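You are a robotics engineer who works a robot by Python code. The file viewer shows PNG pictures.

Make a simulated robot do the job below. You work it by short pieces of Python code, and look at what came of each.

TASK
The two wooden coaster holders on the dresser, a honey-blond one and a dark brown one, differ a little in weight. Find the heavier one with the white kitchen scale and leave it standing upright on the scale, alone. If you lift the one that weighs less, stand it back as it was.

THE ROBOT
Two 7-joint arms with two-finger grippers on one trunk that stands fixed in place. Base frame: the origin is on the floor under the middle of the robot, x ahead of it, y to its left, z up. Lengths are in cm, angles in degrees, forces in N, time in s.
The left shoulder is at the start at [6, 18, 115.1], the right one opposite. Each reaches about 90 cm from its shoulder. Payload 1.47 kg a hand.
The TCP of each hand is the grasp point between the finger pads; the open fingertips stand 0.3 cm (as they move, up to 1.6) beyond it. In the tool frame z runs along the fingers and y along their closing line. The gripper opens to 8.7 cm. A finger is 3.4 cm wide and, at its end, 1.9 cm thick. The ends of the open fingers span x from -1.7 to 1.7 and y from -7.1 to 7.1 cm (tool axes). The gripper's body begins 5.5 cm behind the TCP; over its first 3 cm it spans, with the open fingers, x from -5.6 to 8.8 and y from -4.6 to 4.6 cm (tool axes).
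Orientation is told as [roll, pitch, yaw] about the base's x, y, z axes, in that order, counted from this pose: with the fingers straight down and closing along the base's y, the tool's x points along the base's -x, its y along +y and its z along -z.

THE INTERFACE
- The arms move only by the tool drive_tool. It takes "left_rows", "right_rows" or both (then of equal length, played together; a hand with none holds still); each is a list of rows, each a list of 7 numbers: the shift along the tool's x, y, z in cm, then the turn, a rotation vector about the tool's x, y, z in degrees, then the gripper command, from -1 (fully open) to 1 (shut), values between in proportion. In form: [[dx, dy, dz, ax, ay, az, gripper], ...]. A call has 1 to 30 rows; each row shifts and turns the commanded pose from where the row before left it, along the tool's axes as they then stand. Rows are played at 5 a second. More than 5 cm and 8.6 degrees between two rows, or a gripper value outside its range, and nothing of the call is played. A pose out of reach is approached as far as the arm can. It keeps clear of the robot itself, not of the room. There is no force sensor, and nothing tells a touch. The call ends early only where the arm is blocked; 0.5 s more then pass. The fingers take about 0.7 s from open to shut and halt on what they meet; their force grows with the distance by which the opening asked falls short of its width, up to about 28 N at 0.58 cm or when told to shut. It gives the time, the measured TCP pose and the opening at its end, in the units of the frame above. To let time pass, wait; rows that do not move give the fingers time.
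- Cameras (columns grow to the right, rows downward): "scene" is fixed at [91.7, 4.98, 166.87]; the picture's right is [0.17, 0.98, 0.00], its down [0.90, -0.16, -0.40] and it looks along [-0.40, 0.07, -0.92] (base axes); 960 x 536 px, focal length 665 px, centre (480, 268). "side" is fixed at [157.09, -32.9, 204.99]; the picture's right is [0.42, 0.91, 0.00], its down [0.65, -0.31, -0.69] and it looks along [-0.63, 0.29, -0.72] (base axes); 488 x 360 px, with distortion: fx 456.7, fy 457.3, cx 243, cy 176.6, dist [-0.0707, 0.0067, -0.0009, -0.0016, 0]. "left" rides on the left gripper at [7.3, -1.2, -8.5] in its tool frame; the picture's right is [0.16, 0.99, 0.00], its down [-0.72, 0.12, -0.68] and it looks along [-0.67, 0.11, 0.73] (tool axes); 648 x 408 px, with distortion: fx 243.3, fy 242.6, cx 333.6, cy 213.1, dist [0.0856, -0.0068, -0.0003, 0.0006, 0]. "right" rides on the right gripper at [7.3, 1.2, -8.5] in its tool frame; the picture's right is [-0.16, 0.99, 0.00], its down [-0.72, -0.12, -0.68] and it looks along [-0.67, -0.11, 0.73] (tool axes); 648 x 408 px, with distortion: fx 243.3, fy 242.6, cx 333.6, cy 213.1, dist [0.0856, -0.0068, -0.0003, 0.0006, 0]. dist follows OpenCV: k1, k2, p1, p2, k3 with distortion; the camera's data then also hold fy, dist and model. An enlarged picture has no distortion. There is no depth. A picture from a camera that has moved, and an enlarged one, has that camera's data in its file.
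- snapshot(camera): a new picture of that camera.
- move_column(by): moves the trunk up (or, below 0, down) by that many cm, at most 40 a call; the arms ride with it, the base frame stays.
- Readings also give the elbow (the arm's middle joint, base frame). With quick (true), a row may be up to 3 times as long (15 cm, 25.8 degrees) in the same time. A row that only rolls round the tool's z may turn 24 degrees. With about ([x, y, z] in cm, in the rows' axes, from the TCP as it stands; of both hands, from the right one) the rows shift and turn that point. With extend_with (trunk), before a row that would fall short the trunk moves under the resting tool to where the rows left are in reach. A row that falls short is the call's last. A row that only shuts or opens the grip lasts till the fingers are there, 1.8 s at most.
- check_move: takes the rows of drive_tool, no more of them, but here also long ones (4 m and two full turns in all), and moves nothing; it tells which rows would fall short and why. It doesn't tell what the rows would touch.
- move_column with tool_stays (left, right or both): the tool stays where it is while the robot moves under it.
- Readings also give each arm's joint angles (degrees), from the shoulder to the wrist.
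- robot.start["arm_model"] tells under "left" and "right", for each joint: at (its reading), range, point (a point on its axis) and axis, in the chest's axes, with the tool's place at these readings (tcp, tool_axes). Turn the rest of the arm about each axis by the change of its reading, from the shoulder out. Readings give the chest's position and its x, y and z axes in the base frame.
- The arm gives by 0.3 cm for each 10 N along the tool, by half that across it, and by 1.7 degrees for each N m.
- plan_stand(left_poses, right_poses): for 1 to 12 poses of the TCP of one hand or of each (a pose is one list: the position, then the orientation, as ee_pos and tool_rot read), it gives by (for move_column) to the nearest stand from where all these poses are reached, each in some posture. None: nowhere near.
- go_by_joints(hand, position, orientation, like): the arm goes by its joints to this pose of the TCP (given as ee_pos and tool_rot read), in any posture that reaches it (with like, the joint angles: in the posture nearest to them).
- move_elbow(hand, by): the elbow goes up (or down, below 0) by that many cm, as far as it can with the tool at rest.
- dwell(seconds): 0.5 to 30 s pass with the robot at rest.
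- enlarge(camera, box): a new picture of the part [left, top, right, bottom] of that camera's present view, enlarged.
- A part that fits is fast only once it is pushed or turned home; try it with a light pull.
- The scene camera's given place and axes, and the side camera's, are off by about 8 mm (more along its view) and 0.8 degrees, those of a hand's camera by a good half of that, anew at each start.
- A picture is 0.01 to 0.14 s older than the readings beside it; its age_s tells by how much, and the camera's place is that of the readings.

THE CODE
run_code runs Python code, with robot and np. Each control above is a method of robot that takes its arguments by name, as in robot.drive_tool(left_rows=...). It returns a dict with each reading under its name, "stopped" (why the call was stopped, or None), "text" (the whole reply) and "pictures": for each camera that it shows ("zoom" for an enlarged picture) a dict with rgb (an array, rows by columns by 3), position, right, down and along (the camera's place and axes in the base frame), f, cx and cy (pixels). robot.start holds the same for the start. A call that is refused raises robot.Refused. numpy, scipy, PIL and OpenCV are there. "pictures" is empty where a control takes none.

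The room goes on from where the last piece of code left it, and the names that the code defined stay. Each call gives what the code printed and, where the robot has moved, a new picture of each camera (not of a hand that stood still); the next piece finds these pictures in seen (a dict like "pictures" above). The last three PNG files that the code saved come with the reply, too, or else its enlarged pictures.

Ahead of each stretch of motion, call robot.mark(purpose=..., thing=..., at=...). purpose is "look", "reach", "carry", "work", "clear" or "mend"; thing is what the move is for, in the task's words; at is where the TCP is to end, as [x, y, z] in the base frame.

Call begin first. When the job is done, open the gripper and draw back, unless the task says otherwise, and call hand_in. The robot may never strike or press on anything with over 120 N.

Request:
begin()

```text
The code runs in /workdir/runs/start0.
time: 0.0
left_ee_pos: [46.18, 30.3, 111.58]
left_tool_rot: [0.0, -0.1, 0.0]
left_width: 8.64
left_joint angles: [6.5, 11.2, -2.6, 113.4, -23.9, 54.6, 4.9]
left_elbow: [16.84, 31.41, 147.16]
right_ee_pos: [58.93, -13.62, 109.55]
right_tool_rot: [0.1, 0.0, 0.0]
right_width: 8.68
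right_joint angles: [-15.8, 35.4, -9.2, 90.0, -17.0, 59.1, 17.5]
right_elbow: [29.54, -21.75, 143.04]
trunk travel left (down, up): [-15.0, 8.0]
chest position: [3.07, -0.04, 115.05]
chest axes: [[1.0, 0.0002, 0.0], [-0.0002, 1.0, 0.0], [0.0, 0.0, 1.0]]
at 0 s; pictures: scene, right, left, side
```

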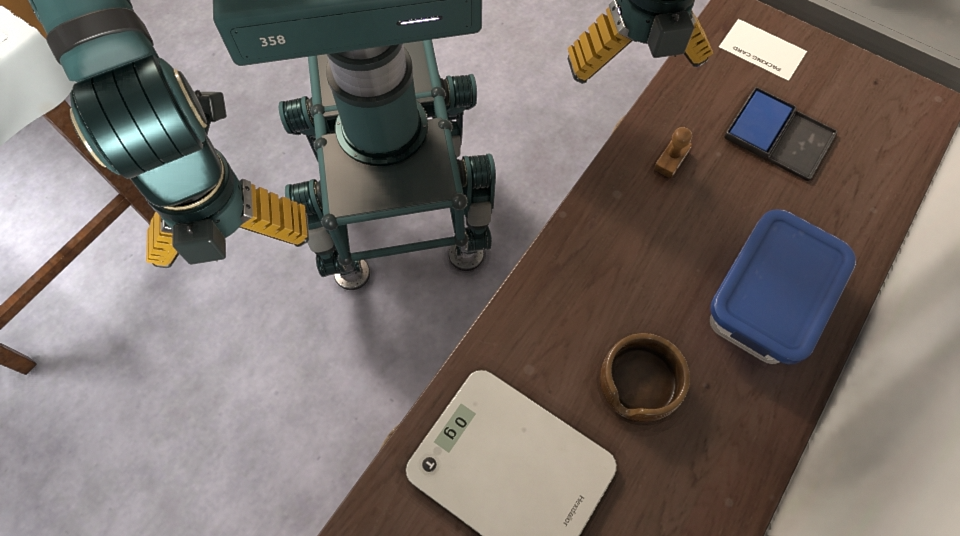

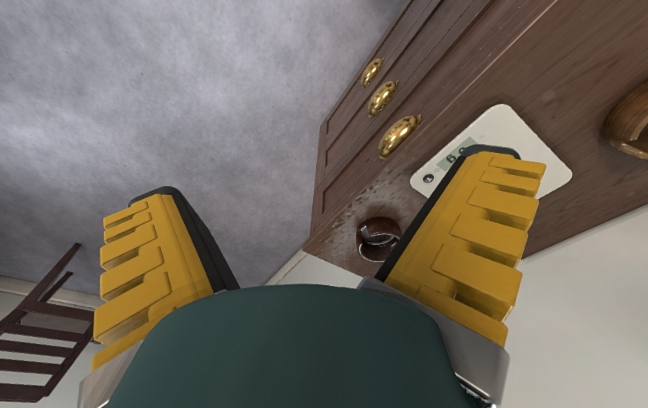

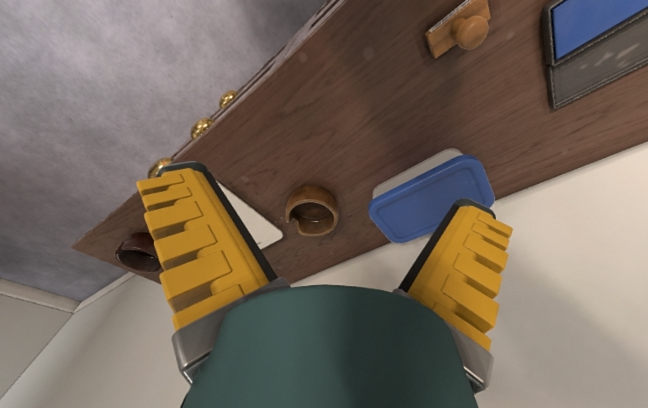

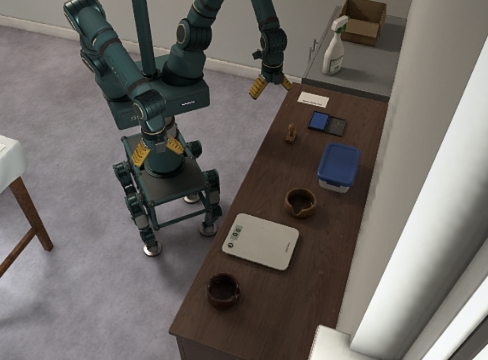

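```python
import numpy as np, json
from PIL import Image
st=robot.start
print(st.keys())
for k,v in st.items():
    if k not in('pictures',): print(k, v)
for c,p in st['pictures'].items():
    print(c,{k:(v if k!='rgb' else v.shape) for k,v in p.items()})
z1=robot.enlarge(camera='scene',box=[570,310,730,440])
z2=robot.enlarge(camera='side',box=[185,255,265,325])
z3=robot.enlarge(camera='side',box=[265,170,345,240])
```

```text
dict_keys(['stopped', 'text', 'time', 'left_ee_pos', 'left_tool_rot', 'left_width', 'left_joint angles', 'left_elbow', 'right_ee_pos', 'right_tool_rot', 'right_width', 'right_joint angles', 'right_elbow', 'trunk travel left (down, up)', 'chest position', 'chest axes', 'pictures', 'arm_model'])
stopped None
text time: 0.0
left_ee_pos: [46.18, 30.3, 111.58]
left_tool_rot: [0.0, -0.1, 0.0]
left_width: 8.64
left_joint angles: [6.5, 11.2, -2.6, 113.4, -23.9, 54.6, 4.9]
left_elbow: [16.84, 31.41, 147.16]
right_ee_pos: [58.93, -13.62, 109.55]
right_tool_rot: [0.1, 0.0, 0.0]
right_width: 8.68
right_joint angles: [-15.8, 35.4, -9.2, 90.0, -17.0, 59.1, 17.5]
right_elbow: [29.54, -21.75, 143.04]
trunk travel left (down, up): [-15.0, 8.0]
chest position: [3.07, -0.04, 115.05]
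chest axes: [[1.0, 0.0002, 0.0], [-0.0002, 1.0, 0.0], [0.0, 0.0, 1.0]]
time 0.0
left_ee_pos [46.18, 30.3, 111.58]
left_tool_rot [0.0, -0.1, 0.0]
left_width 8.64
left_joint angles [6.5, 11.2, -2.6, 113.4, -23.9, 54.6, 4.9]
left_elbow [16.84, 31.41, 147.16]
right_ee_pos [58.93, -13.62, 109.55]
right_tool_rot [0.1, 0.0, 0.0]
right_width 8.68
right_joint angles [-15.8, 35.4, -9.2, 90.0, -17.0, 59.1, 17.5]
right_elbow [29.54, -21.75, 143.04]
trunk travel left (down, up) [-15.0, 8.0]
chest position [3.07, -0.04, 115.05]
chest axes [[1.0, 0.0002, 0.0], [-0.0002, 1.0, 0.0], [0.0, 0.0, 1.0]]
arm_model {'left': {'at': [6.49, 11.24, -2.57, 113.35, -23.91, 54.62, 4.86], 'range': [[-129.0, 129.0], [-84.0, 118.0], [-147.0, 147.0], [2.0, 147.0], [-164.0, 164.0], [-115.0, 115.0], [-172.0, 172.0]], 'point': [[3.0, 12.29, -15.56], [3.0, 17.97, 0.0], [5.12, 21.87, 9.98], [13.69, 31.26, 32.38], [24.53, 31.87, 28.95], [43.09, 30.29, 15.72], [43.09, 30.29, 8.72]], 'axis': [[0.0, 0.3429, 0.9394], [-0.113, 0.9334, -0.3407], [-0.1937, -0.357, -0.9138], [-0.1565, 0.9308, -0.3305], [-0.8124, 0.069, 0.579], [0.0846, 0.9964, 0.0], [0.0001, 0.0, 1.0]], 'slides': [False, False, False, False, False, False, False], 'tcp': [43.09, 30.29, -3.52], 'tool_axes': [[-1.0, -0.0002, 0.0001], [-0.0002, 1.0, 0.0], [-0.0001, 0.0, -1.0]]}, 'right': {'at': [-15.81, 35.38, -9.17, 89.97, -17.02, 59.06, 17.48], 'range': [[-129.0, 129.0], [-84.0, 118.0], [-147.0, 147.0], [2.0, 147.0], [-164.0, 164.0], [-115.0, 115.0], [-172.0, 172.0]], 'point': [[3.0, -12.29, -15.56], [3.0, -17.97, 0.0], [9.08, -19.4, 8.96], [26.35, -21.79, 27.92], [37.23, -19.51, 25.47], [55.93, -13.61, 13.72], [55.93, -13.61, 6.72]], 'axis': [[0.0, 0.3429, -0.9394], [-0.2724, 0.9039, 0.3299], [0.5572, -0.1314, 0.82], [-0.1439, 0.9572, 0.2512], [0.8181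, 0.2579, -0.514], [-0.3006, 0.9538, 0.0002], [0.0, 0.0002, -1.0]], 'slides': [False, False, False, False, False, False, False], 'tcp': [55.93, -13.61, -5.52], 'tool_axes': [[-1.0, -0.0002, 0.0], [-0.0002, 1.0, 0.0002], [0.0, 0.0002, -1.0]]}}
scene {'position': array([ 91.7 ,   4.98, 166.87]), 'right': array([0.1746, 0.9846, 0.    ]), 'down': array([ 0.9016, -0.1599, -0.4019]), 'along': array([-0.3957,  0.0702, -0.9157]), 'f': 665.2, 'cx': 480.0, 'cy': 268.0, 'age_s': 0.094, 'rgb': (536, 960, 3)}
right {'position': array([ 51.5 , -12.46, 117.94]), 'right': array([1.570e-01, 9.876e-01, 1.000e-04]), 'down': array([ 0.7233, -0.115 ,  0.6808]), 'along': array([ 0.6724, -0.1068, -0.7324]), 'f': 243.3, 'cx': 333.6, 'cy': 213.1, 'fy': 242.6, 'dist': array([ 0.0856, -0.0068, -0.0003,  0.0006,  0.    ]), 'model': 'radial', 'age_s': 0.023, 'rgb': (408, 648, 3)}
left {'position': array([ 38.76,  28.96, 120.15]), 'right': array([-0.1579,  0.9875,  0.0012]), 'down': array([0.723 , 0.1148, 0.6812]), 'along': array([ 0.6725,  0.1084, -0.7322]), 'f': 243.3, 'cx': 333.6, 'cy': 213.1, 'fy': 242.6, 'dist': array([ 0.0856, -0.0068, -0.0003,  0.0006,  0.    ]), 'model': 'radial', 'age_s': 0.045, 'rgb': (408, 648, 3)}
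side {'position': array([157.09, -32.9 , 204.99]), 'right': array([0.425 , 0.9052, 0.    ]), 'down': array([ 0.6542, -0.3072, -0.6911]), 'along': array([-0.6256,  0.2937, -0.7227]), 'f': 456.7, 'cx': 243.0, 'cy': 176.6, 'fy': 457.3, 'dist': array([-0.0707,  0.0067, -0.0009, -0.0016,  0.    ]), 'model': 'radial', 'age_s': 0.047, 'rgb': (360, 488, 3)}
at 0 s; pictures: 002_zoom.png, 003_zoom.png, 004_zoom.png
```

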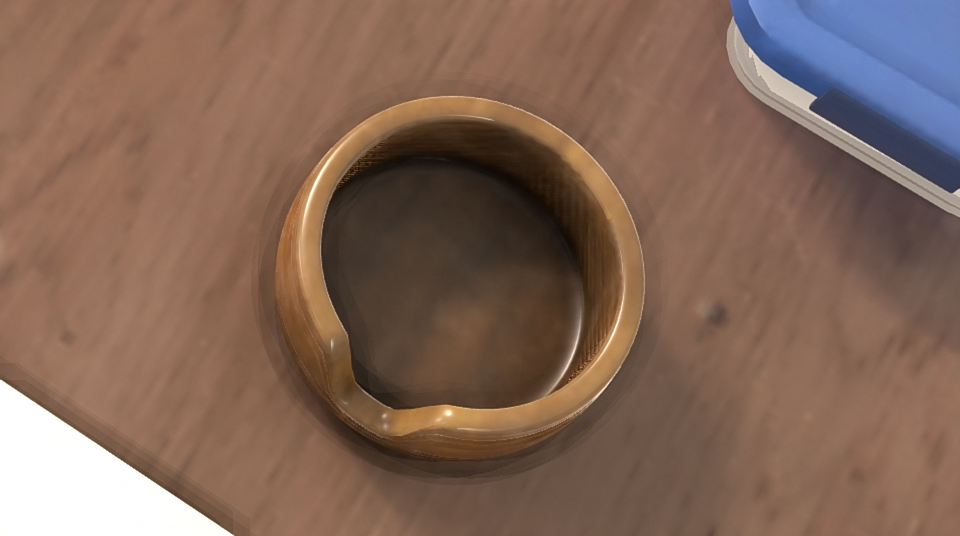

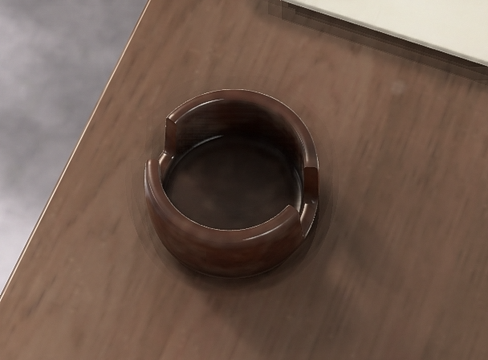

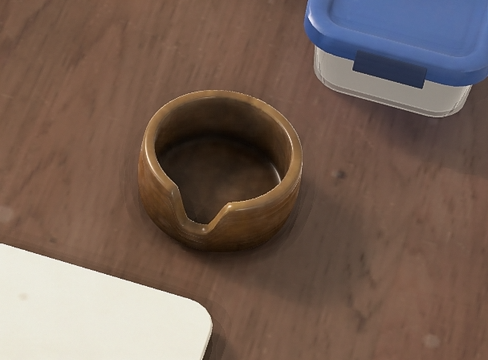

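```python
Z={'sc_b':z1['pictures']['zoom'],'sd_d':z2['pictures']['zoom'],'sd_b':z3['pictures']['zoom']}
Z['l_b']=robot.enlarge(camera='left',box=[260,170,368,248])['pictures']['zoom']
Z['r_d']=robot.enlarge(camera='right',box=[330,205,438,273])['pictures']['zoom']
Z['l_d']=robot.enlarge(camera='left',box=[90,215,198,283])['pictures']['zoom']
for k,p in Z.items():
    print(k,{k:(v if k!='rgb' else v.shape) for k,v in p.items()})
```

```text
sc_b {'position': array([ 91.7 ,   4.98, 166.87]), 'right': array([0.1746, 0.9846, 0.    ]), 'down': array([ 0.9016, -0.1599, -0.4019]), 'along': array([-0.3957,  0.0702, -0.9157]), 'f': 2742.5, 'cx': -220.9, 'cy': -173.2, 'age_s': 0.094, 'rgb': (536, 960, 3)}
sd_d {'position': array([157.09, -32.9 , 204.99]), 'right': array([0.425 , 0.9052, 0.    ]), 'down': array([ 0.6542, -0.3072, -0.6911]), 'along': array([-0.6256,  0.2937, -0.7227]), 'f': 2310.1, 'cx': 335.4, 'cy': -397.2, 'age_s': 0.047, 'rgb': (360, 488, 3)}
sd_b {'position': array([157.09, -32.9 , 204.99]), 'right': array([0.425 , 0.9052, 0.    ]), 'down': array([ 0.6542, -0.3072, -0.6911]), 'along': array([-0.6256,  0.2937, -0.7227]), 'f': 2335.3, 'cx': -74.9, 'cy': 33.5, 'age_s': 0.047, 'rgb': (360, 488, 3)}
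l_b {'position': array([ 38.76,  28.96, 120.15]), 'right': array([-0.1579,  0.9875,  0.0012]), 'down': array([0.723 , 0.1148, 0.6812]), 'along': array([ 0.6725,  0.1084, -0.7322]), 'f': 1280.5, 'cx': 425.8, 'cy': 226.8, 'age_s': 0.045, 'rgb': (411, 648, 3)}
r_d {'position': array([ 51.5 , -12.46, 117.94]), 'right': array([1.570e-01, 9.876e-01, 1.000e-04]), 'down': array([ 0.7233, -0.115 ,  0.6808]), 'along': array([ 0.6724, -0.1068, -0.7324]), 'f': 1470.9, 'cx': 24.1, 'cy': 49.0, 'age_s': 0.023, 'rgb': (411, 648, 3)}
l_d {'position': array([ 38.76,  28.96, 120.15]), 'right': array([-0.1579,  0.9875,  0.0012]), 'down': array([0.723 , 0.1148, 0.6812]), 'along': array([ 0.6725,  0.1084, -0.7322]), 'f': 1508.0, 'cx': 1438.7, 'cy': -11.4, 'age_s': 0.045, 'rgb': (411, 648, 3)}
at 0 s; pictures: 005_zoom.png, 006_zoom.png, 007_zoom.png
```

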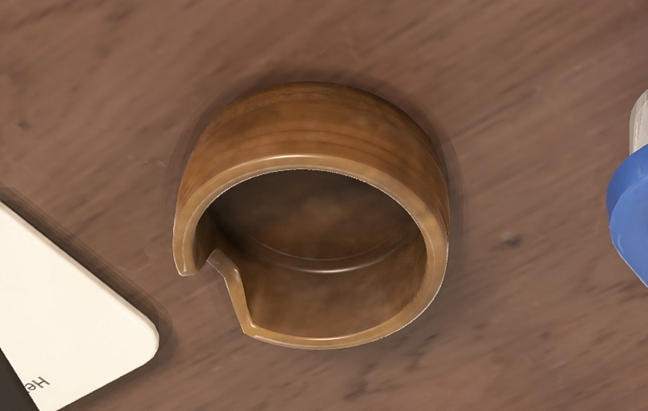

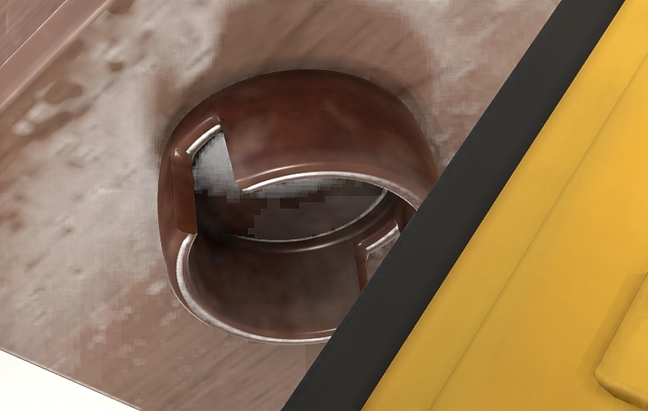

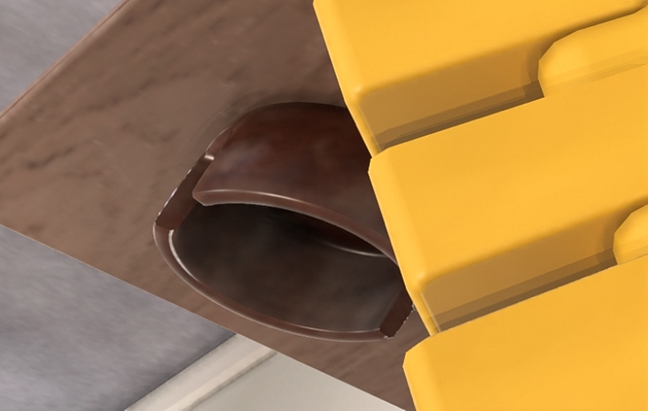

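```python
import cv2
from scipy.spatial.transform import Rotation as Rot
from scipy.optimize import least_squares
def ray(p,u,v):
    if 'dist' in p:
        K=np.array([[p['f'],0,p['cx']],[0,p.get('fy',p['f']),p['cy']],[0,0,1]])
        x,y=cv2.undistortPoints(np.array([[[u,v]]],float),K,np.array(p['dist'])).ravel()
    else: x,y=(u-p['cx'])/p['f'],(v-p['cy'])/p['f']
    d=x*np.array(p['right'])+y*np.array(p['down'])+np.array(p['along'])
    return np.array(p['position'],float),d/np.linalg.norm(d)
def proj(p,X):
    X=np.atleast_2d(X)-np.array(p['position'])
    c=np.stack([X@p['right'],X@p['down'],X@p['along']],1)
    if 'dist' in p:
        K=np.array([[p['f'],0,p['cx']],[0,p.get('fy',p['f']),p['cy']],[0,0,1]])
        return cv2.projectPoints(c,np.zeros(3),np.zeros(3),K,np.array(p['dist']))[0].reshape(-1,2)
    return c[:,:2]/c[:,2:]*p['f']+[p['cx'],p['cy']]
def tri(obs):
    A=np.zeros((3,3));b=np.zeros(3);rs=[]
    for p,u,v in obs:
        o,d=ray(p,u,v);M=np.eye(3)-np.outer(d,d);A+=M;b+=M@o;rs.append((o,M))
    X=np.linalg.solve(A,b)
    return X.round(2),[round(float(np.linalg.norm(M@(X-o))),2) for o,M in rs]
def onz(p,u,v,z):
    o,d=ray(p,u,v);return o+d*(z-o[2])/d[2]
print('knot',tri([(Z['sc_b'],712,315),(Z['l_b'],511,241),(Z['sd_b'],338,177)]))
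print('knot',tri([(Z['sc_b'],712,315),(Z['l_b'],511,241)]))
print('A',tri([(Z['sc_b'],346,334),(Z['l_b'],194,272),(Z['sd_b'],177,186)]))
print('B',tri([(Z['sc_b'],450,406),(Z['l_b'],251,326),(Z['sd_b'],232,202)]))
S=st['pictures']
Z['sc_s']=robot.enlarge(camera='scene',box=[390,356,640,536])['pictures']['zoom']
Z['r_s']=robot.enlarge(camera='right',box=[395,90,595,230])['pictures']['zoom']
Z['sd_s']=robot.enlarge(camera='side',box=[205,195,315,280])['pictures']['zoom']
```

```text
knot (array([75.33, 37.94, 80.9 ]), [1.05, 0.58, 0.97])
knot (array([76.17, 38.54, 79.58]), [0.24, 0.24])
A (array([74.71, 25.17, 85.45]), [1.11, 0.58, 1.13])
B (array([77.41, 27.64, 85.51]), [1.06, 0.51, 1.01])
at 0 s; pictures: 008_zoom.png, 009_zoom.png, 010_zoom.png
```

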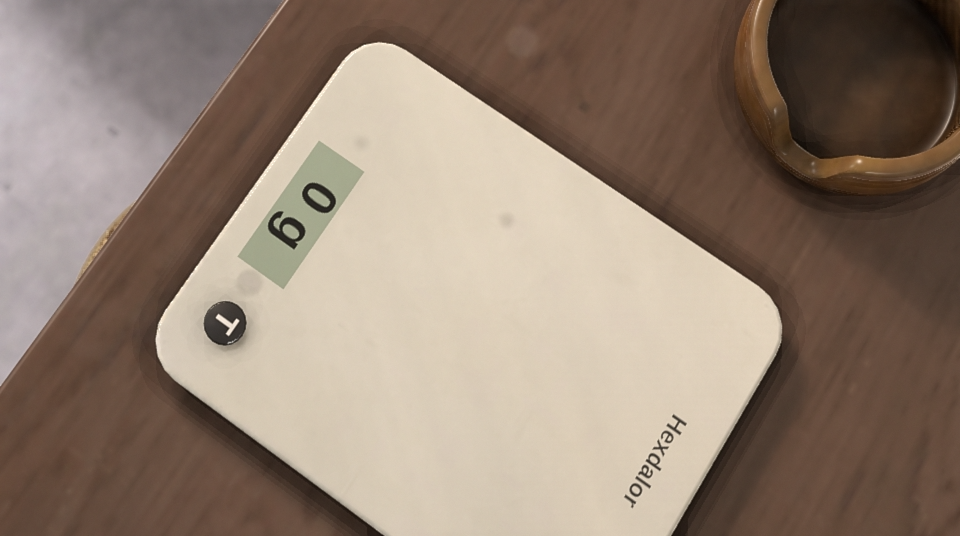

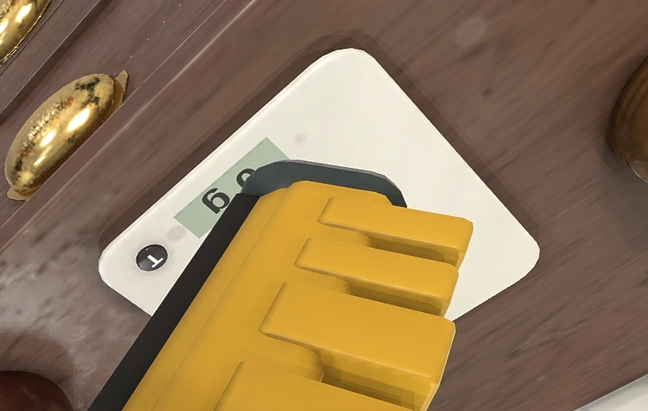

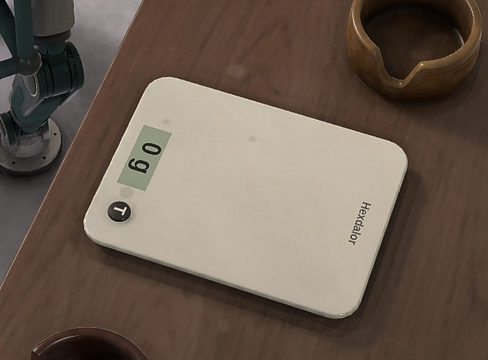

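```python
Z['sc_i']=robot.enlarge(camera='scene',box=[630,50,870,200])['pictures']['zoom']
Z['l_i']=robot.enlarge(camera='left',box=[410,0,648,130])['pictures']['zoom']
Z['sd_i']=robot.enlarge(camera='side',box=[270,85,360,150])['pictures']['zoom']
```

```text
at 0 s; pictures: 011_zoom.png, 012_zoom.png, 013_zoom.png
```

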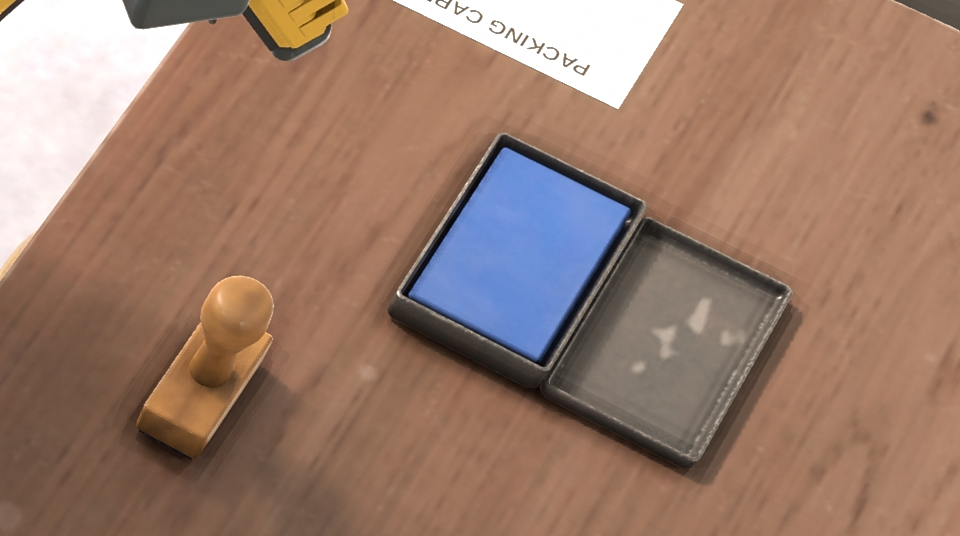

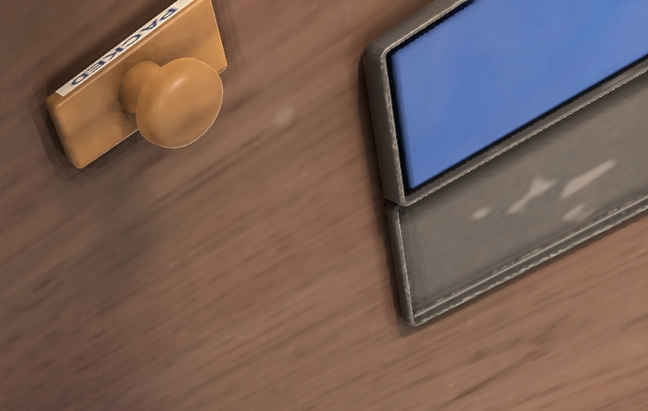

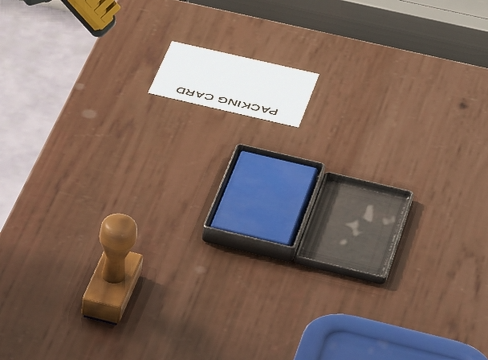

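```python
Z['sc_gr']=robot.enlarge(camera='scene',box=[125,160,325,285])['pictures']['zoom']
Z['sc_gl']=robot.enlarge(camera='scene',box=[550,0,730,100])['pictures']['zoom']
Z['sd_g']=robot.enlarge(camera='side',box=[115,50,305,185])['pictures']['zoom']
def Rtool(rpy):
    return Rot.from_euler('xyz',rpy,degrees=True).as_matrix()@np.diag([-1.,1,-1])
for h,keys in (('right',['sc_gr','sd_g']),('left',['sc_gl','sd_g'])):
    P=np.array(st[h+'_ee_pos']);R=Rtool(st[h+'_tool_rot'])
    pts=[P+R@np.array([x,y,0.3]) for y in(-4.33,4.33) for x in(-1.7,1.7)]
    for k in keys: print(h,k,proj(Z[k],pts).round(0).tolist())
```

```text
right sc_gr [[315.0, 410.0], [315.0, 276.0], [706.0, 348.0], [698.0, 217.0]]
right sd_g [[90.0, 318.0], [82.0, 299.0], [162.0, 296.0], [152.0, 278.0]]
left sc_gl [[289.0, 385.0], [247.0, 252.0], [713.0, 324.0], [664.0, 193.0]]
left sd_g [[381.0, 143.0], [369.0, 129.0], [439.0, 127.0], [426.0, 113.0]]
at 0 s; pictures: 014_zoom.png, 015_zoom.png, 016_zoom.png
```

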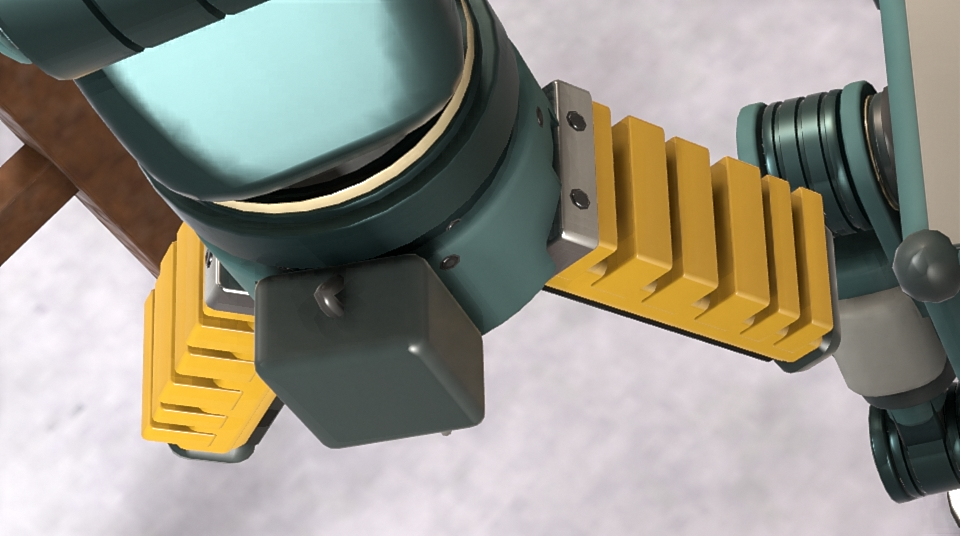

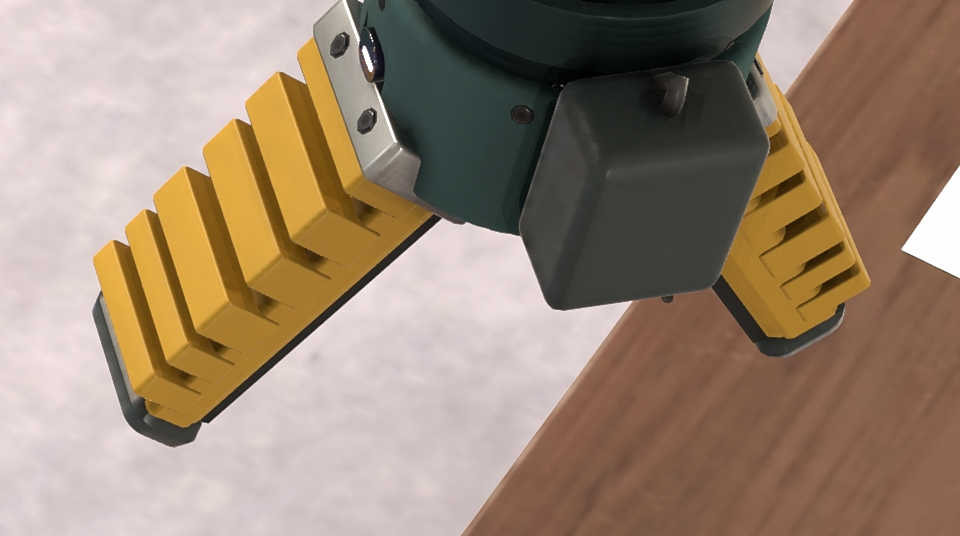

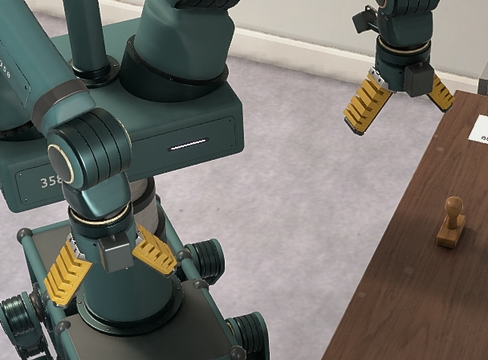

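```python
camof=lambda k:{'sc':'scene','sd':'side','l':'left','r':'right'}[k.split('_')[0]]
F={
'knot':[('sc_b',712,315),('l_b',511,241),('sd_b',338,177)],
'A':[('sc_b',346,334),('l_b',194,272),('sd_b',177,186)],
'B':[('sc_b',450,406),('l_b',251,326),('sd_b',232,202)],
'T':[('sc_s',225,323),('r_s',151,258),('sd_s',119,211)],
'd1':[('sc_s',320,141),('r_s',267,138),('sd_s',143,125)],
'd2':[('sc_s',364,172),('sd_s',171,133)],
'd3':[('sc_s',285,289),('r_s',200,237),('sd_s',146,191)],
'd4':[('sc_s',238,257),('r_s',174,216),('sd_s',117,182)],
'spot':[('sc_s',522,41),('r_s',474,35),('sd_s',236,72)],
'sspot':[('sc_s',506,219),('sd_s',252,139)],
'bspot':[('sc_s',249,282),('r_s',176,234),('sd_s',126,192)],
'spot2':[('sc_i',368,373),('l_i',283,117),('sd_i',200,270)],
'ink1':[('sc_i',638,368),('l_i',480,213),('sd_i',344,242)],
'ink2':[('sc_i',409,295),('l_i',392,54),('sd_i',212,225)],
'ink3':[('sc_i',541,361),('l_i',407,192),('sd_i',289,244)],
'knob':[('sc_i',237,311),('l_i',180,103),('sd_i',118,231)],
'knot2':[('sc_i',929,117),('sd_i',463,104)],
'card':[('sc_i',619,108),('sd_i',299,127)],
}
G=[('left',-1,'sc_gl',134,392),('left',1,'sc_gl',869,284),('right',-1,'sc_gr',143,437),('right',1,'sc_gr',832,330),
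   ('right',-1,'sd_g',47,301),('right',1,'sd_g',177,265),('left',-1,'sd_g',350,126),('left',1,'sd_g',454,102)]
cams=['scene','side','left','right']
def corr(p,c):
    R0=np.array([p['right'],p['down'],p['along']]).T
    R=R0@Rot.from_rotvec(np.radians(c[3:])).as_matrix()
    q=dict(p);q['position']=np.array(p['position'])+R0@c[:3];q['right'],q['down'],q['along']=R.T
    return q
names=list(F)
X0=np.array([tri([(Z[k],u,v) for k,u,v in F[n]])[0] for n in names])
def res(x,useG=True):
    C=dict(zip(cams,x[:24].reshape(4,6)));X=x[24:24+3*len(names)].reshape(-1,3);g=x[-3:]
    r=[]
    for n,Xi in zip(names,X):
        for k,u,v in F[n]: r+=list((proj(corr(Z[k],C[camof(k)]),Xi)[0]-[u,v])/2.0)
    for h,s,k,u,v in G:
        P=np.array(st[h+'_ee_pos'])+Rtool(st[h+'_tool_rot'])@(g*[1,s,1])
        r+=list((proj(corr(Z[k],C[camof(k)]),P)[0]-[u,v])/(4.0 if useG else 4000))
    for c in cams:
        s=1 if c in('scene','side') else .55
        r+=list(C[c]/(s*np.array([.5,.5,.8,.5,.5,.5])))
    r+=list((g-[-1.6,7.0,-0.8])/[.3,.2,1])
    zt=[X[names.index(n)][2] for n in('knot','spot','spot2','knot2','card')]
    r+=list((np.array(zt)-np.mean(zt))/0.1)
    zs=[X[names.index(n)][2] for n in('d1','d2','d3','d4','sspot','bspot')]
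    r+=list((np.array(zs)-np.mean(zs))/0.1)
    return np.array(r)
for useG in (False,True):
    sol=least_squares(res,np.r_[np.zeros(24),X0.ravel(),[-1.6,7,-.8]],args=(useG,),loss='soft_l1')
    C=dict(zip(cams,sol.x[:24].reshape(4,6)));XF=dict(zip(names,sol.x[24:-3].reshape(-1,3)))
    print('cost',sol.cost,sol.x[-3:])
    for c in cams: print(c,C[c].round(2))
    for n in names: print(n,XF[n].round(2))
print(res(sol.x).round(1))
```

```text
cost 9.15787634826765 [-1.59999128  7.00001291 -0.80017435]
scene [-0.36 -0.15 -0.78  0.42  0.22  0.72]
side [ 0.08  0.03 -0.07 -0.67  0.36 -0.36]
left [-0.09 -0.08 -0.15  0.11 -0.15 -0.06]
right [ 0.25 -0.    0.27 -0.08  0.09 -0.08]
knot [75.92 38.38 79.74]
A [75.22 25.35 84.41]
B [77.96 27.83 84.47]
T [79.24  0.4  81.71]
d1 [72.4   5.66 81.57]
d2 [74.08  7.31 81.58]
d3 [78.3   3.11 81.56]
d4 [76.61  1.39 81.56]
spot [69.24 15.58 79.79]
sspot [77.22 12.93 81.56]
bspot [77.76  1.66 81.59]
spot2 [41.07 52.19 79.79]
ink1 [43.12 63.8  80.01]
ink2 [38.28 54.58 81.15]
ink3 [42.76 58.84 81.3 ]
knob [40.89 44.38 86.3 ]
knot2 [32.49 82.32 79.78]
card [29.31 68.44 79.78]
cost 13.515535085825277 [-1.67093953  7.44261755 -1.30386018]
scene [-0.57 -0.15 -0.36  0.45  0.48  0.39]
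side [ 0.27 -0.01  0.46 -0.62  0.34 -0.61]
left [-0.06 -0.07 -0.25  0.09  0.01 -0.12]
right [ 0.56 -0.01  0.25 -0.07  0.15 -0.07]
knot [75.72 38.55 79.95]
A [75.08 25.53 84.59]
B [77.8  28.01 84.66]
T [79.18  0.73 81.83]
d1 [72.36  5.95 81.71]
d2 [74.02  7.6  81.71]
d3 [78.24  3.43 81.69]
d4 [76.56  1.72 81.69]
spot [69.18 15.81 80.  ]
sspot [77.12 13.2  81.7 ]
bspot [77.71  1.99 81.72]
spot2 [40.94 52.22 80.  ]
ink1 [42.96 63.78 80.29]
ink2 [38.16 54.58 81.38]
ink3 [42.6  58.84 81.55]
knob [40.78 44.41 86.45]
knot2 [32.16 82.37 79.99]
card [29.1  68.44 79.99]
[ 0.1  0.  -0.8 -0.1  0.6 -1.1  0.1  0.1 -0.  -0.  -0.1 -0.1 -0.1  0.1
  0.6  0.2 -1.1  0.1 -0.3  0.   0.6 -0.1 -0.1  0.3 -0.2 -0.1 -0.  -0.
  0.5  0.1 -0.1 -0.1  0.3  0.3 -0.2 -0.1  0.3  0.2 -0.1  0.2  0.1 -0.4
  0.   0.4 -0.1  0.4  0.5 -0.1 -0.8 -0.1  0.2 -0.8  0.   0.1 -0.  -0.2
 -0.2  0.2  0.3 -0.4 -0.   0.2  0.1  0.3 -0.2 -0.3  0.3 -0.2  0.4 -0.1
 -0.4 -0.2 -0.1 -0.1  0.2 -0.1  0.1  0.1 -0.5  0.4 -0.7  0.5  0.9  0.3
 -0.  -0.   0.2 -0.2 -0.2 -0.   0.   0.2  0.  -0.2  0.   0.5  0.   0.
 -0.  -0.  -0.1 -0.1 -0.2 -0.   0.2  0.7 -0.  -0.5  1.  -0.  -0.3 -0.4
  0.8  0.1 -0.1 -0.8 -1.1 -0.3 -0.5  0.9  1.   0.8  0.5 -0.   0.6 -1.2
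  0.7 -1.2 -0.2 -0.3 -0.6  0.3  0.  -0.4  2.  -0.   0.6 -0.3  0.5 -0.3
 -0.2  2.2 -0.5 -0.4  0.1  0.2  0.1  0.   0.   0.1 -0.1 -0.1 -0.   0.2]
at 0 s; pictures: none, as the robot has not moved
```

```python
ZC={k:corr(p,C[camof(k)]) for k,p in Z.items()}
def up(k,name,s=2,box=None):
    im=Image.fromarray(Z[k]['rgb'])
    if box: im=im.crop(box)
    a=np.array(im.resize((im.width*s,im.height*s),Image.LANCZOS)).astype(float)
    a=255*(a/255)**0.7
    Image.fromarray(a.astype(np.uint8)).save(name)
def fitcirc(obs,x0):
    def r(x):
        return np.array([np.linalg.norm(onz(p,u,v,x[2])[:2]-x[:2])-x[3] for p,u,v in obs])
    s=least_squares(r,x0);return s.x.round(2),s.fun.round(2)
ob=[(ZC['sc_b'],u,v) for u,v in[(455,117),(622,270),(322,240),(490,408),(560,385),(361,155),(570,165),(603,340)]]+\
   [(ZC['l_b'],u,v) for u,v in[(300,170),(200,220),(427,250),(330,339),(400,312),(390,195)]]+\
   [(ZC['sd_b'],u,v) for u,v in[(215,98),(155,145),(290,148),(260,194),(175,111)]]
print('blond inner',fitcirc(ob,[73,30,84.6,4.5]))
ob=[(ZC['sc_b'],u,v) for u,v in[(450,97),(644,280),(585,152),(610,370),(350,133)]]+\
   [(ZC['l_b'],u,v) for u,v in[(320,349),(449,250),(174,245),(410,320)]]+\
   [(ZC['sd_b'],u,v) for u,v in[(215,90),(302,150),(270,107),(160,110)]]
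print('blond outer',fitcirc(ob,[73,30,84.6,5.5]))
up('sd_d','a.png',3,[110,60,370,310]);up('r_d','b.png',2,[120,40,480,380]);up('l_d','c.png',2,[120,70,480,380])
```

```text
blond inner (array([73.56, 29.95, 84.69,  4.56]), array([ 0.04,  0.06,  0.06,  0.03, -0.05,  0.03, -0.01, -0.05, -0.01,
       -0.04,  0.03,  0.07,  0.01,  0.05, -0.06,  0.03, -0.04, -0.06,
       -0.1 ]))
blond outer (array([73.53, 29.96, 84.57,  5.28]), array([-0.01,  0.02, -0.04, -0.11,  0.03,  0.08,  0.12, -0.03, -0.02,
        0.02,  0.05, -0.09,  0.  ]))
at 0 s; pictures: a.png, b.png, c.png
```

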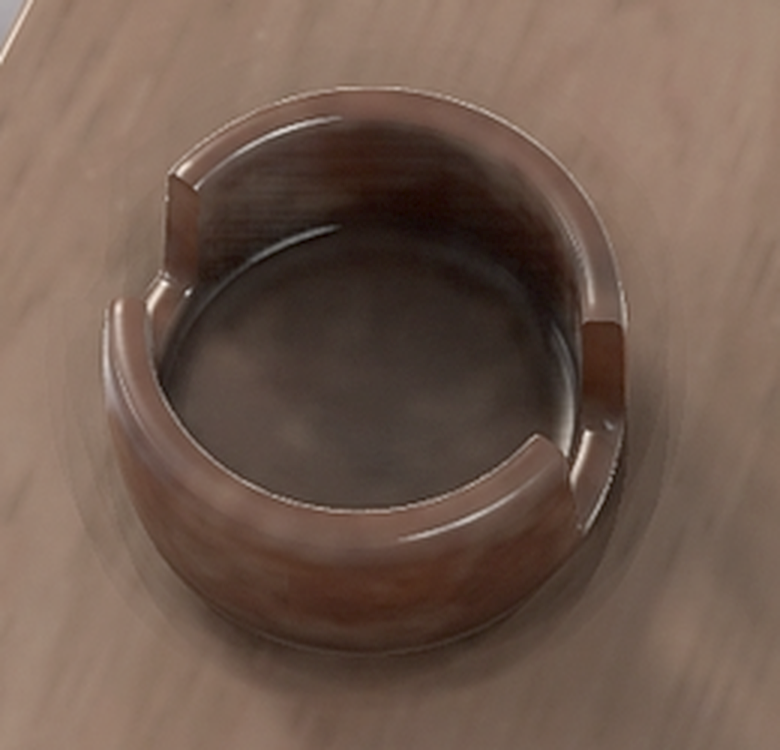

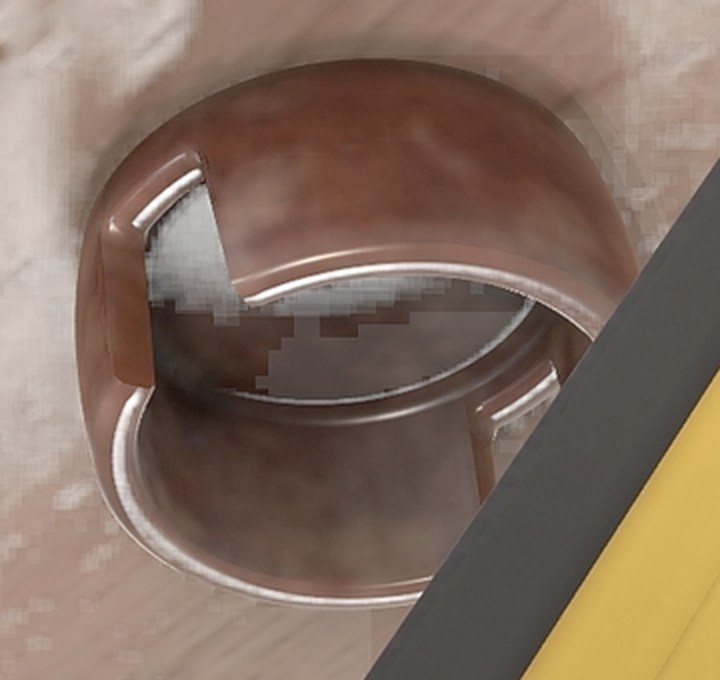

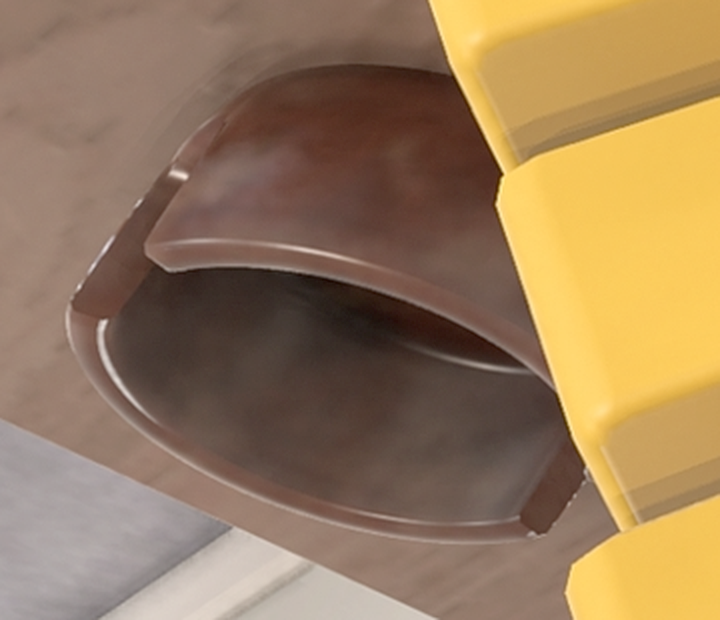

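```python
a=lambda u,v:(ZC['sd_d'],110+u/3,60+v/3)
b=lambda u,v:(ZC['r_d'],120+u/2,40+v/2)
c=lambda u,v:(ZC['l_d'],120+u/2,70+v/2)
print('notch1 near corner',tri([a(187,182),b(240,298),c(158,258)]))
print('notch1 far corner',tri([a(125,300),b(135,386),c(88,313)]))
print('notch2 far corner',tri([a(557,455),c(530,528)]))
ob=[a(*q) for q in[(370,119),(260,145),(500,160),(575,250),(585,315),(370,510),(200,445),(150,350),(490,475)]]+[b(*q) for q in[(420,278),(300,288),(540,305),(140,450),(200,545),(350,585)]]+[c(*q) for q in[(250,268),(400,303),(500,355),(110,350),(250,480),(450,520)]]
print('dark inner',fitcirc(ob,[95,-10,85,4.5]))
ob=[a(*q) for q in[(370,88),(240,120),(530,135),(620,270),(104,340)]]+[b(*q) for q in[(110,510),(200,580),(350,607)]]+[c(*q) for q in[(70,330),(150,443),(300,516),(480,542)]]
print('dark outer',fitcirc(ob,[95,-10,85,5.5]))
# scale outline
for n,(u,v) in dict(c1=(380,43),c2=(782,320),c3=(156,345),e1=(600,178),e2=(260,445),e3=(720,450),e4=(250,185)).items(): print(n,onz(ZC['sc_s'],u,v,81.7).round(1))
for n,(u,v) in dict(c1=(155,79),c2=(404,150),c3=(86,228),c4=(347,312)).items(): print(n,onz(ZC['sd_s'],u,v,81.7).round(1))
SC={k:corr(S[k],C[k]) for k in cams}
for u,v in[(320,535),(500,290),(700,20),(768,535),(870,310),(955,130)]: print('edge',onz(SC['scene'],u,v,80).round(1))
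for u,v in[(169,333),(320,358)]: print('edge',onz(SC['side'],u,v,80).round(1))
for u,v in[(712,310),(795,362),(855,260),(775,210)]: print('box',onz(SC['scene'],u,v,87).round(1))
print('box h',tri([(ZC['sd_b'],352,52),(ZC['sc_b'],832,90)]))
```

```text
notch1 near corner (array([ 89.61, -10.2 ,  84.47]), [0.18, 0.34, 0.35])
notch1 far corner (array([ 91.55, -12.18,  84.5 ]), [0.21, 0.32, 0.39])
notch2 far corner (array([97.73, -5.85, 84.24]), [0.1, 0.1])
dark inner (array([93.64, -8.07, 84.49,  4.2 ]), array([ 0.18,  0.22,  0.05,  0.02, -0.05, -0.14, -0.02,  0.08, -0.12,
       -0.4 , -0.16, -0.38,  0.17,  0.45,  0.62,  0.19,  0.23,  0.23,
       -0.38, -0.41, -0.38]))
dark outer (array([93.89, -8.06, 84.03,  5.34]), array([ 0.24,  0.27,  0.04, -0.39, -0.07,  0.16,  0.44,  0.57, -0.5 ,
       -0.25, -0.18, -0.33]))
c1 [68.6  9.3 81.7]
c2 [83.3 23.7 81.7]
c3 [79.5 -2.2 81.7]
e1 [76.1 17.6 81.7]
e2 [84.2  1.4 81.7]
e3 [87.8 19.8 81.7]
e4 [73.7  2.7 81.7]
c1 [68.4  8.7 81.7]
c2 [83.1 23.7 81.7]
c3 [79.4 -2.1 81.7]
c4 [94.2 12.5 81.7]
edge [ 84.7 -13.7  80. ]
edge [57.1 14.2 80. ]
edge [13.9 58.1 80. ]
edge [94.7 40.  80. ]
edge [69.5 64.6 80. ]
edge [43.3 90.8 80. ]
edge [ 98.4 -26.9  80. ]
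edge [122.7   8.5  80. ]
box [67.6 39.7 87. ]
box [76.1 47.7 87. ]
box [64.3 60.8 87. ]
box [55.1 53.  87. ]
box h (array([70.68, 41.9 , 86.12]), [0.18, 0.18])
at 0 s; pictures: none, as the robot has not moved
```

```python
F['n1']=[('sd_d',110+187/3,60+182/3),('r_d',120+240/2,40+298/2),('l_d',120+158/2,70+258/2)]
F['n2']=[('sd_d',110+125/3,60+300/3),('r_d',120+135/2,40+386/2),('l_d',120+88/2,70+313/2)]
F['n3']=[('sd_d',110+557/3,60+455/3),('l_d',120+530/2,70+528/2)]
F['n4']=[('sd_d',110+180/3,60+280/3),('r_d',120+203/2,40+165/2)]
names=list(F)
X0=np.array([tri([(Z[k],u,v) for k,u,v in F[n]])[0] for n in names])
for useG in (False,True):
    sol=least_squares(res,np.r_[np.zeros(24),X0.ravel(),[-1.6,7,-.8]],args=(useG,),loss='soft_l1')
    C=dict(zip(cams,sol.x[:24].reshape(4,6)));XF=dict(zip(names,sol.x[24:-3].reshape(-1,3)))
    print('cost',sol.cost,sol.x[-3:])
    for c_ in cams: print(c_,C[c_].round(2))
    for n in ['knot','A','B','T','d1','spot','n1','n2','n3','n4']: print(n,XF[n].round(2))
ZC={k:corr(p,C[camof(k)]) for k,p in Z.items()}
ob=[a(*q) for q in[(370,119),(260,145),(500,160),(575,250),(585,315),(370,510),(200,445),(150,350),(490,475)]]+[b(*q) for q in[(420,278),(300,288),(540,305),(140,450),(200,545),(350,585)]]+[c(*q) for q in[(250,268),(400,303),(500,355),(110,350),(250,480),(450,520)]]
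print('dark inner',fitcirc(ob,[95,-10,85,4.5]))
ob=[a(*q) for q in[(370,88),(240,120),(530,135),(620,270),(104,340)]]+[b(*q) for q in[(110,510),(200,580),(350,607)]]+[c(*q) for q in[(70,330),(150,443),(300,516),(480,542)]]
print('dark outer',fitcirc(ob,[95,-10,85,5.5]))
def rpy_of(R): return Rot.from_matrix(R@np.diag([-1.,1,-1])).as_euler('xyz',degrees=True)
def Rhand(az,tilt,roll=0):
    # fingers lean forward (towards azimuth az) by tilt from straight down
    return Rot.from_euler('z',az,degrees=True).as_matrix()@Rot.from_euler('y',-tilt,degrees=True).as_matrix()@np.diag([-1.,1,-1])@Rot.from_euler('z',roll,degrees=True).as_matrix()
for tilt in (0,45,60,70):
  for roll in (0,90,180):
    lo,hi=60,95;r_=None
    for i in range(8):
        m=(lo+hi)/2
        P=[6.07+m*np.cos(np.radians(6)),-18+m*np.sin(np.radians(6)),84.5]
        r=robot.plan_stand(right_poses=[list(P)+list(rpy_of(Rhand(6,tilt,roll)))])
        if r.get('by') is not None: lo=m;r_=r
        else: hi=m
    print(tilt,roll,round(lo,1),r_ and r_['text'])
```

```text
cost 12.429411693944239 [-1.59998493  7.00001302 -0.8002166 ]
scene [-0.49  0.09 -0.73  0.71  0.16  0.74]
side [-0.    0.06  0.13 -0.57  0.29 -0.34]
left [-0.03 -0.06 -0.7   0.01 -0.57 -0.19]
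right [ 0.23 -0.01  0.41 -0.03  0.16 -0.1 ]
knot [75.73 38.02 80.12]
A [75.07 25.03 84.85]
B [77.8  27.49 84.91]
T [79.01  0.25 81.98]
d1 [72.21  5.48 81.87]
spot [69.08 15.32 80.14]
n1 [ 89.41 -10.76  84.83]
n2 [ 91.34 -12.71  84.89]
n3 [97.72 -6.61 84.8 ]
n4 [ 89.52 -11.09  81.59]
cost 16.706397213308563 [-1.61404867  7.44066194 -1.42153011]
scene [-0.53  0.06 -0.37  0.72  0.41  0.42]
side [ 0.19  0.04  0.66 -0.52  0.34 -0.62]
left [ 0.06 -0.02 -0.76 -0.01 -0.27 -0.21]
right [ 0.66 -0.03  0.47 -0.01  0.29 -0.09]
knot [75.59 38.39 80.29]
A [74.98 25.39 84.97]
B [77.69 27.86 85.05]
T [79.    0.74 82.04]
d1 [72.21  5.93 81.94]
spot [69.06 15.72 80.29]
n1 [ 89.39 -10.23  84.86]
n2 [ 91.32 -12.17  84.9 ]
n3 [97.67 -6.07 84.84]
n4 [ 89.51 -10.56  81.62]
dark inner (array([93.4 , -8.15, 84.96,  4.18]), array([ 0.  ,  0.01, -0.03,  0.06,  0.05,  0.05,  0.02,  0.01,  0.09,
        0.06,  0.19,  0.06, -0.09, -0.11,  0.01, -0.02, -0.12, -0.15,
       -0.07,  0.12, -0.14]))
dark outer (array([93.42, -8.13, 84.92,  4.94]), array([-0.02, -0.01,  0.03,  0.03,  0.12, -0.02, -0.06, -0.02, -0.13,
        0.05,  0.09, -0.06]))
0 0 66.7 by: -10.0
0 90 66.7 by: -10.0
0 180 66.7 by: -10.0
45 0 80.0 by: -10.0
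45 90 80.0 by: -10.0
45 180 80.0 by: -10.0
60 0 82.6 by: -10.0
60 90 82.6 by: -10.0
60 180 82.6 by: -10.0
70 0 83.4 by: -10.0
70 90 83.4 by: -10.0
70 180 83.4 by: -10.0
at 0 s; pictures: scene, side
```

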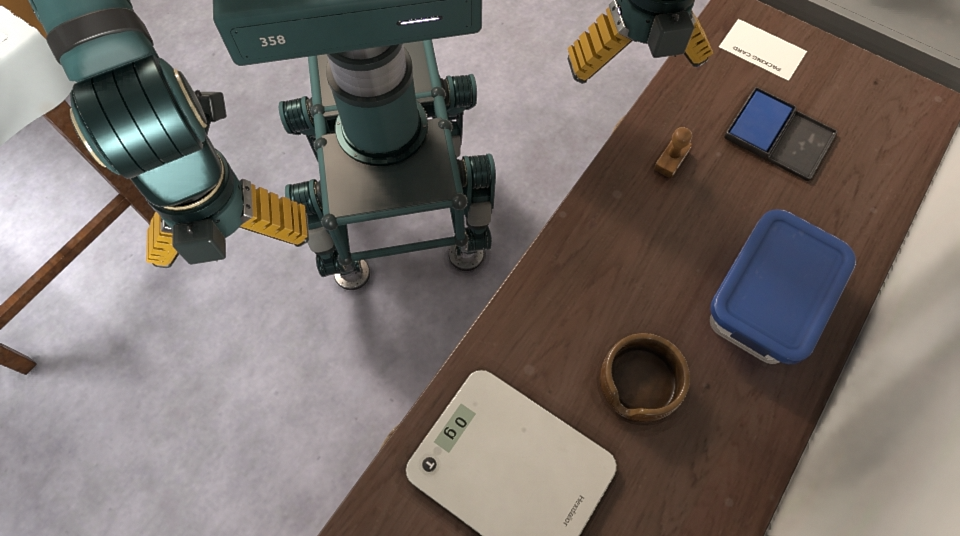

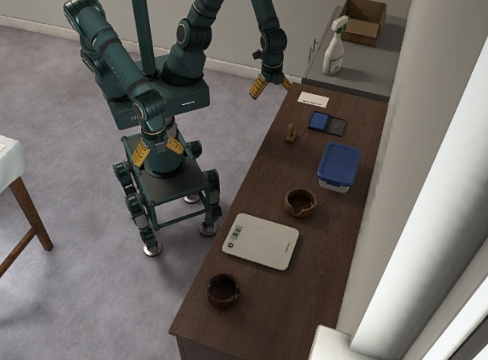

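```python
def row_between(P0,R0,P1,R1,g):
    return list(R0.T@(np.array(P1)-P0))+list(Rot.from_matrix(R0.T@R1).as_rotvec(degrees=True))+[g]
P0=np.array(st['right_ee_pos']);R0=Rtool(st['right_tool_rot'])
for d in (66,67,68,69,70,71,75):
    P=[6.07+d*np.cos(np.radians(6)),-18+d*np.sin(np.radians(6)),95.8]
    r=robot.check_move(right_rows=[row_between(P0,R0,P,Rhand(0,0),-1)])
    print(d,r['text'])
print(r.keys())
```

```text
66 every row is in reach
67 every row is in reach
68 every row is in reach
69 every row is in reach
70 every row is in reach
71 right hand would fall short: row 1 (row 1: the arm is stretched; short by 1.1 cm and 0.0 degrees; no clear posture reaches the last pose from here; it does with the tool turned by [21.0, -21.0, 0.0] degrees about the base axes; with extend_with the robot looks for a place from which the rows are in reach)
75 right hand would fall short: row 1 (row 1: the arm is stretched; short by 5.8 cm and 0.0 degrees; no clear posture reaches the last pose from here; with extend_with the robot looks for a place from which the rows are in reach)
dict_keys(['stopped', 'text', 'right hand would fall short', 'pictures'])
at 0 s; pictures: scene, side
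```

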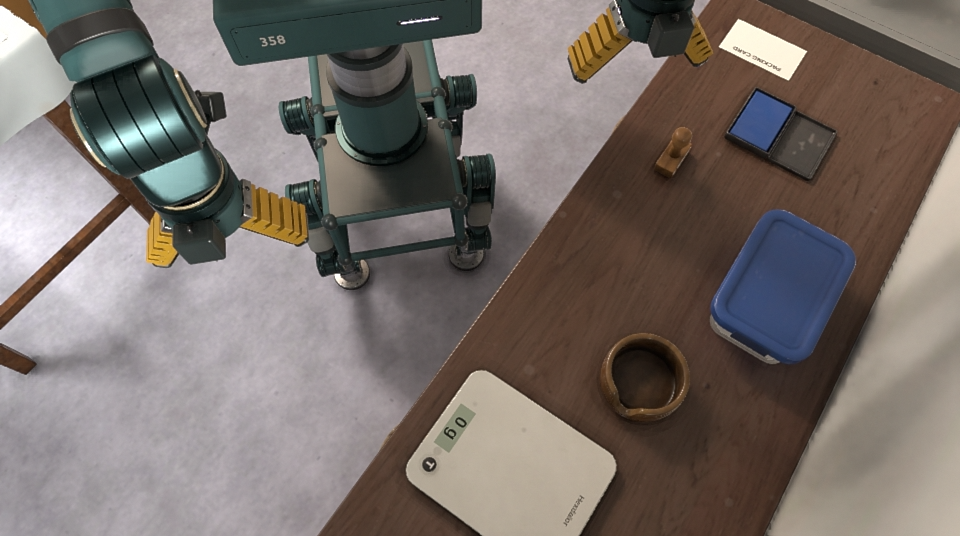

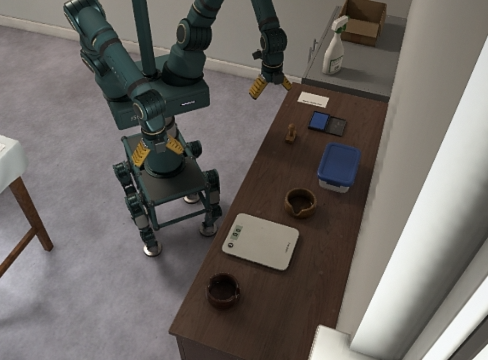

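```python
def toolplane(p,h,u,v,x,s=st):
    P=np.array(s[h+'_ee_pos']);R=Rtool(s[h+'_tool_rot'])
    o,d=ray(p,u,v);o=R.T@(o-P);d=R.T@d
    return (o+d*(x-o[0])/d[0]).round(2)
for n,(u,v) in dict(padbase=(440,217),padtip=(203,425),tip=(178,446),tipo=(130,430),rib1=(134,392),rib2=(165,362),rib3=(196,332),rib4=(245,279),rib5=(290,238),base=(345,190)).items():
    print(n,toolplane(ZC['sc_gl'],'left',u,v,-1.7))
for n,(u,v) in dict(padbase=(712,290),padtip=(760,350),tip=(785,355),rib1=(869,284)).items():
    print(n,toolplane(ZC['sc_gl'],'left',u,v,-1.7))
Z['r_f1']=robot.enlarge(camera='right',box=[70,170,290,310])['pictures']['zoom']
Z['r_f2']=robot.enlarge(camera='right',box=[340,130,600,310])['pictures']['zoom']
Z['sd_w']=robot.enlarge(camera='side',box=[150,200,488,360])['pictures']['zoom']
```

```text
padbase [-1.7  -2.15 -5.16]
padtip [-1.7  -5.9  -0.24]
tip [-1.7  -6.33  0.29]
tipo [-1.7  -7.4  -0.42]
rib1 [-1.7  -7.48 -1.52]
rib2 [-1.7  -6.97 -2.26]
rib3 [-1.7  -6.47 -2.98]
rib4 [-1.7  -5.72 -4.25]
rib5 [-1.7  -5.02 -5.18]
base [-1.7  -4.17 -6.22]
padbase [-1.7   4.03 -2.02]
padtip [-1.7   5.62 -0.01]
tip [-1.7   6.23  0.26]
rib1 [-1.7   7.39 -1.52]
at 0 s; pictures: 122_zoom.png, 123_zoom.png, 124_zoom.png
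```

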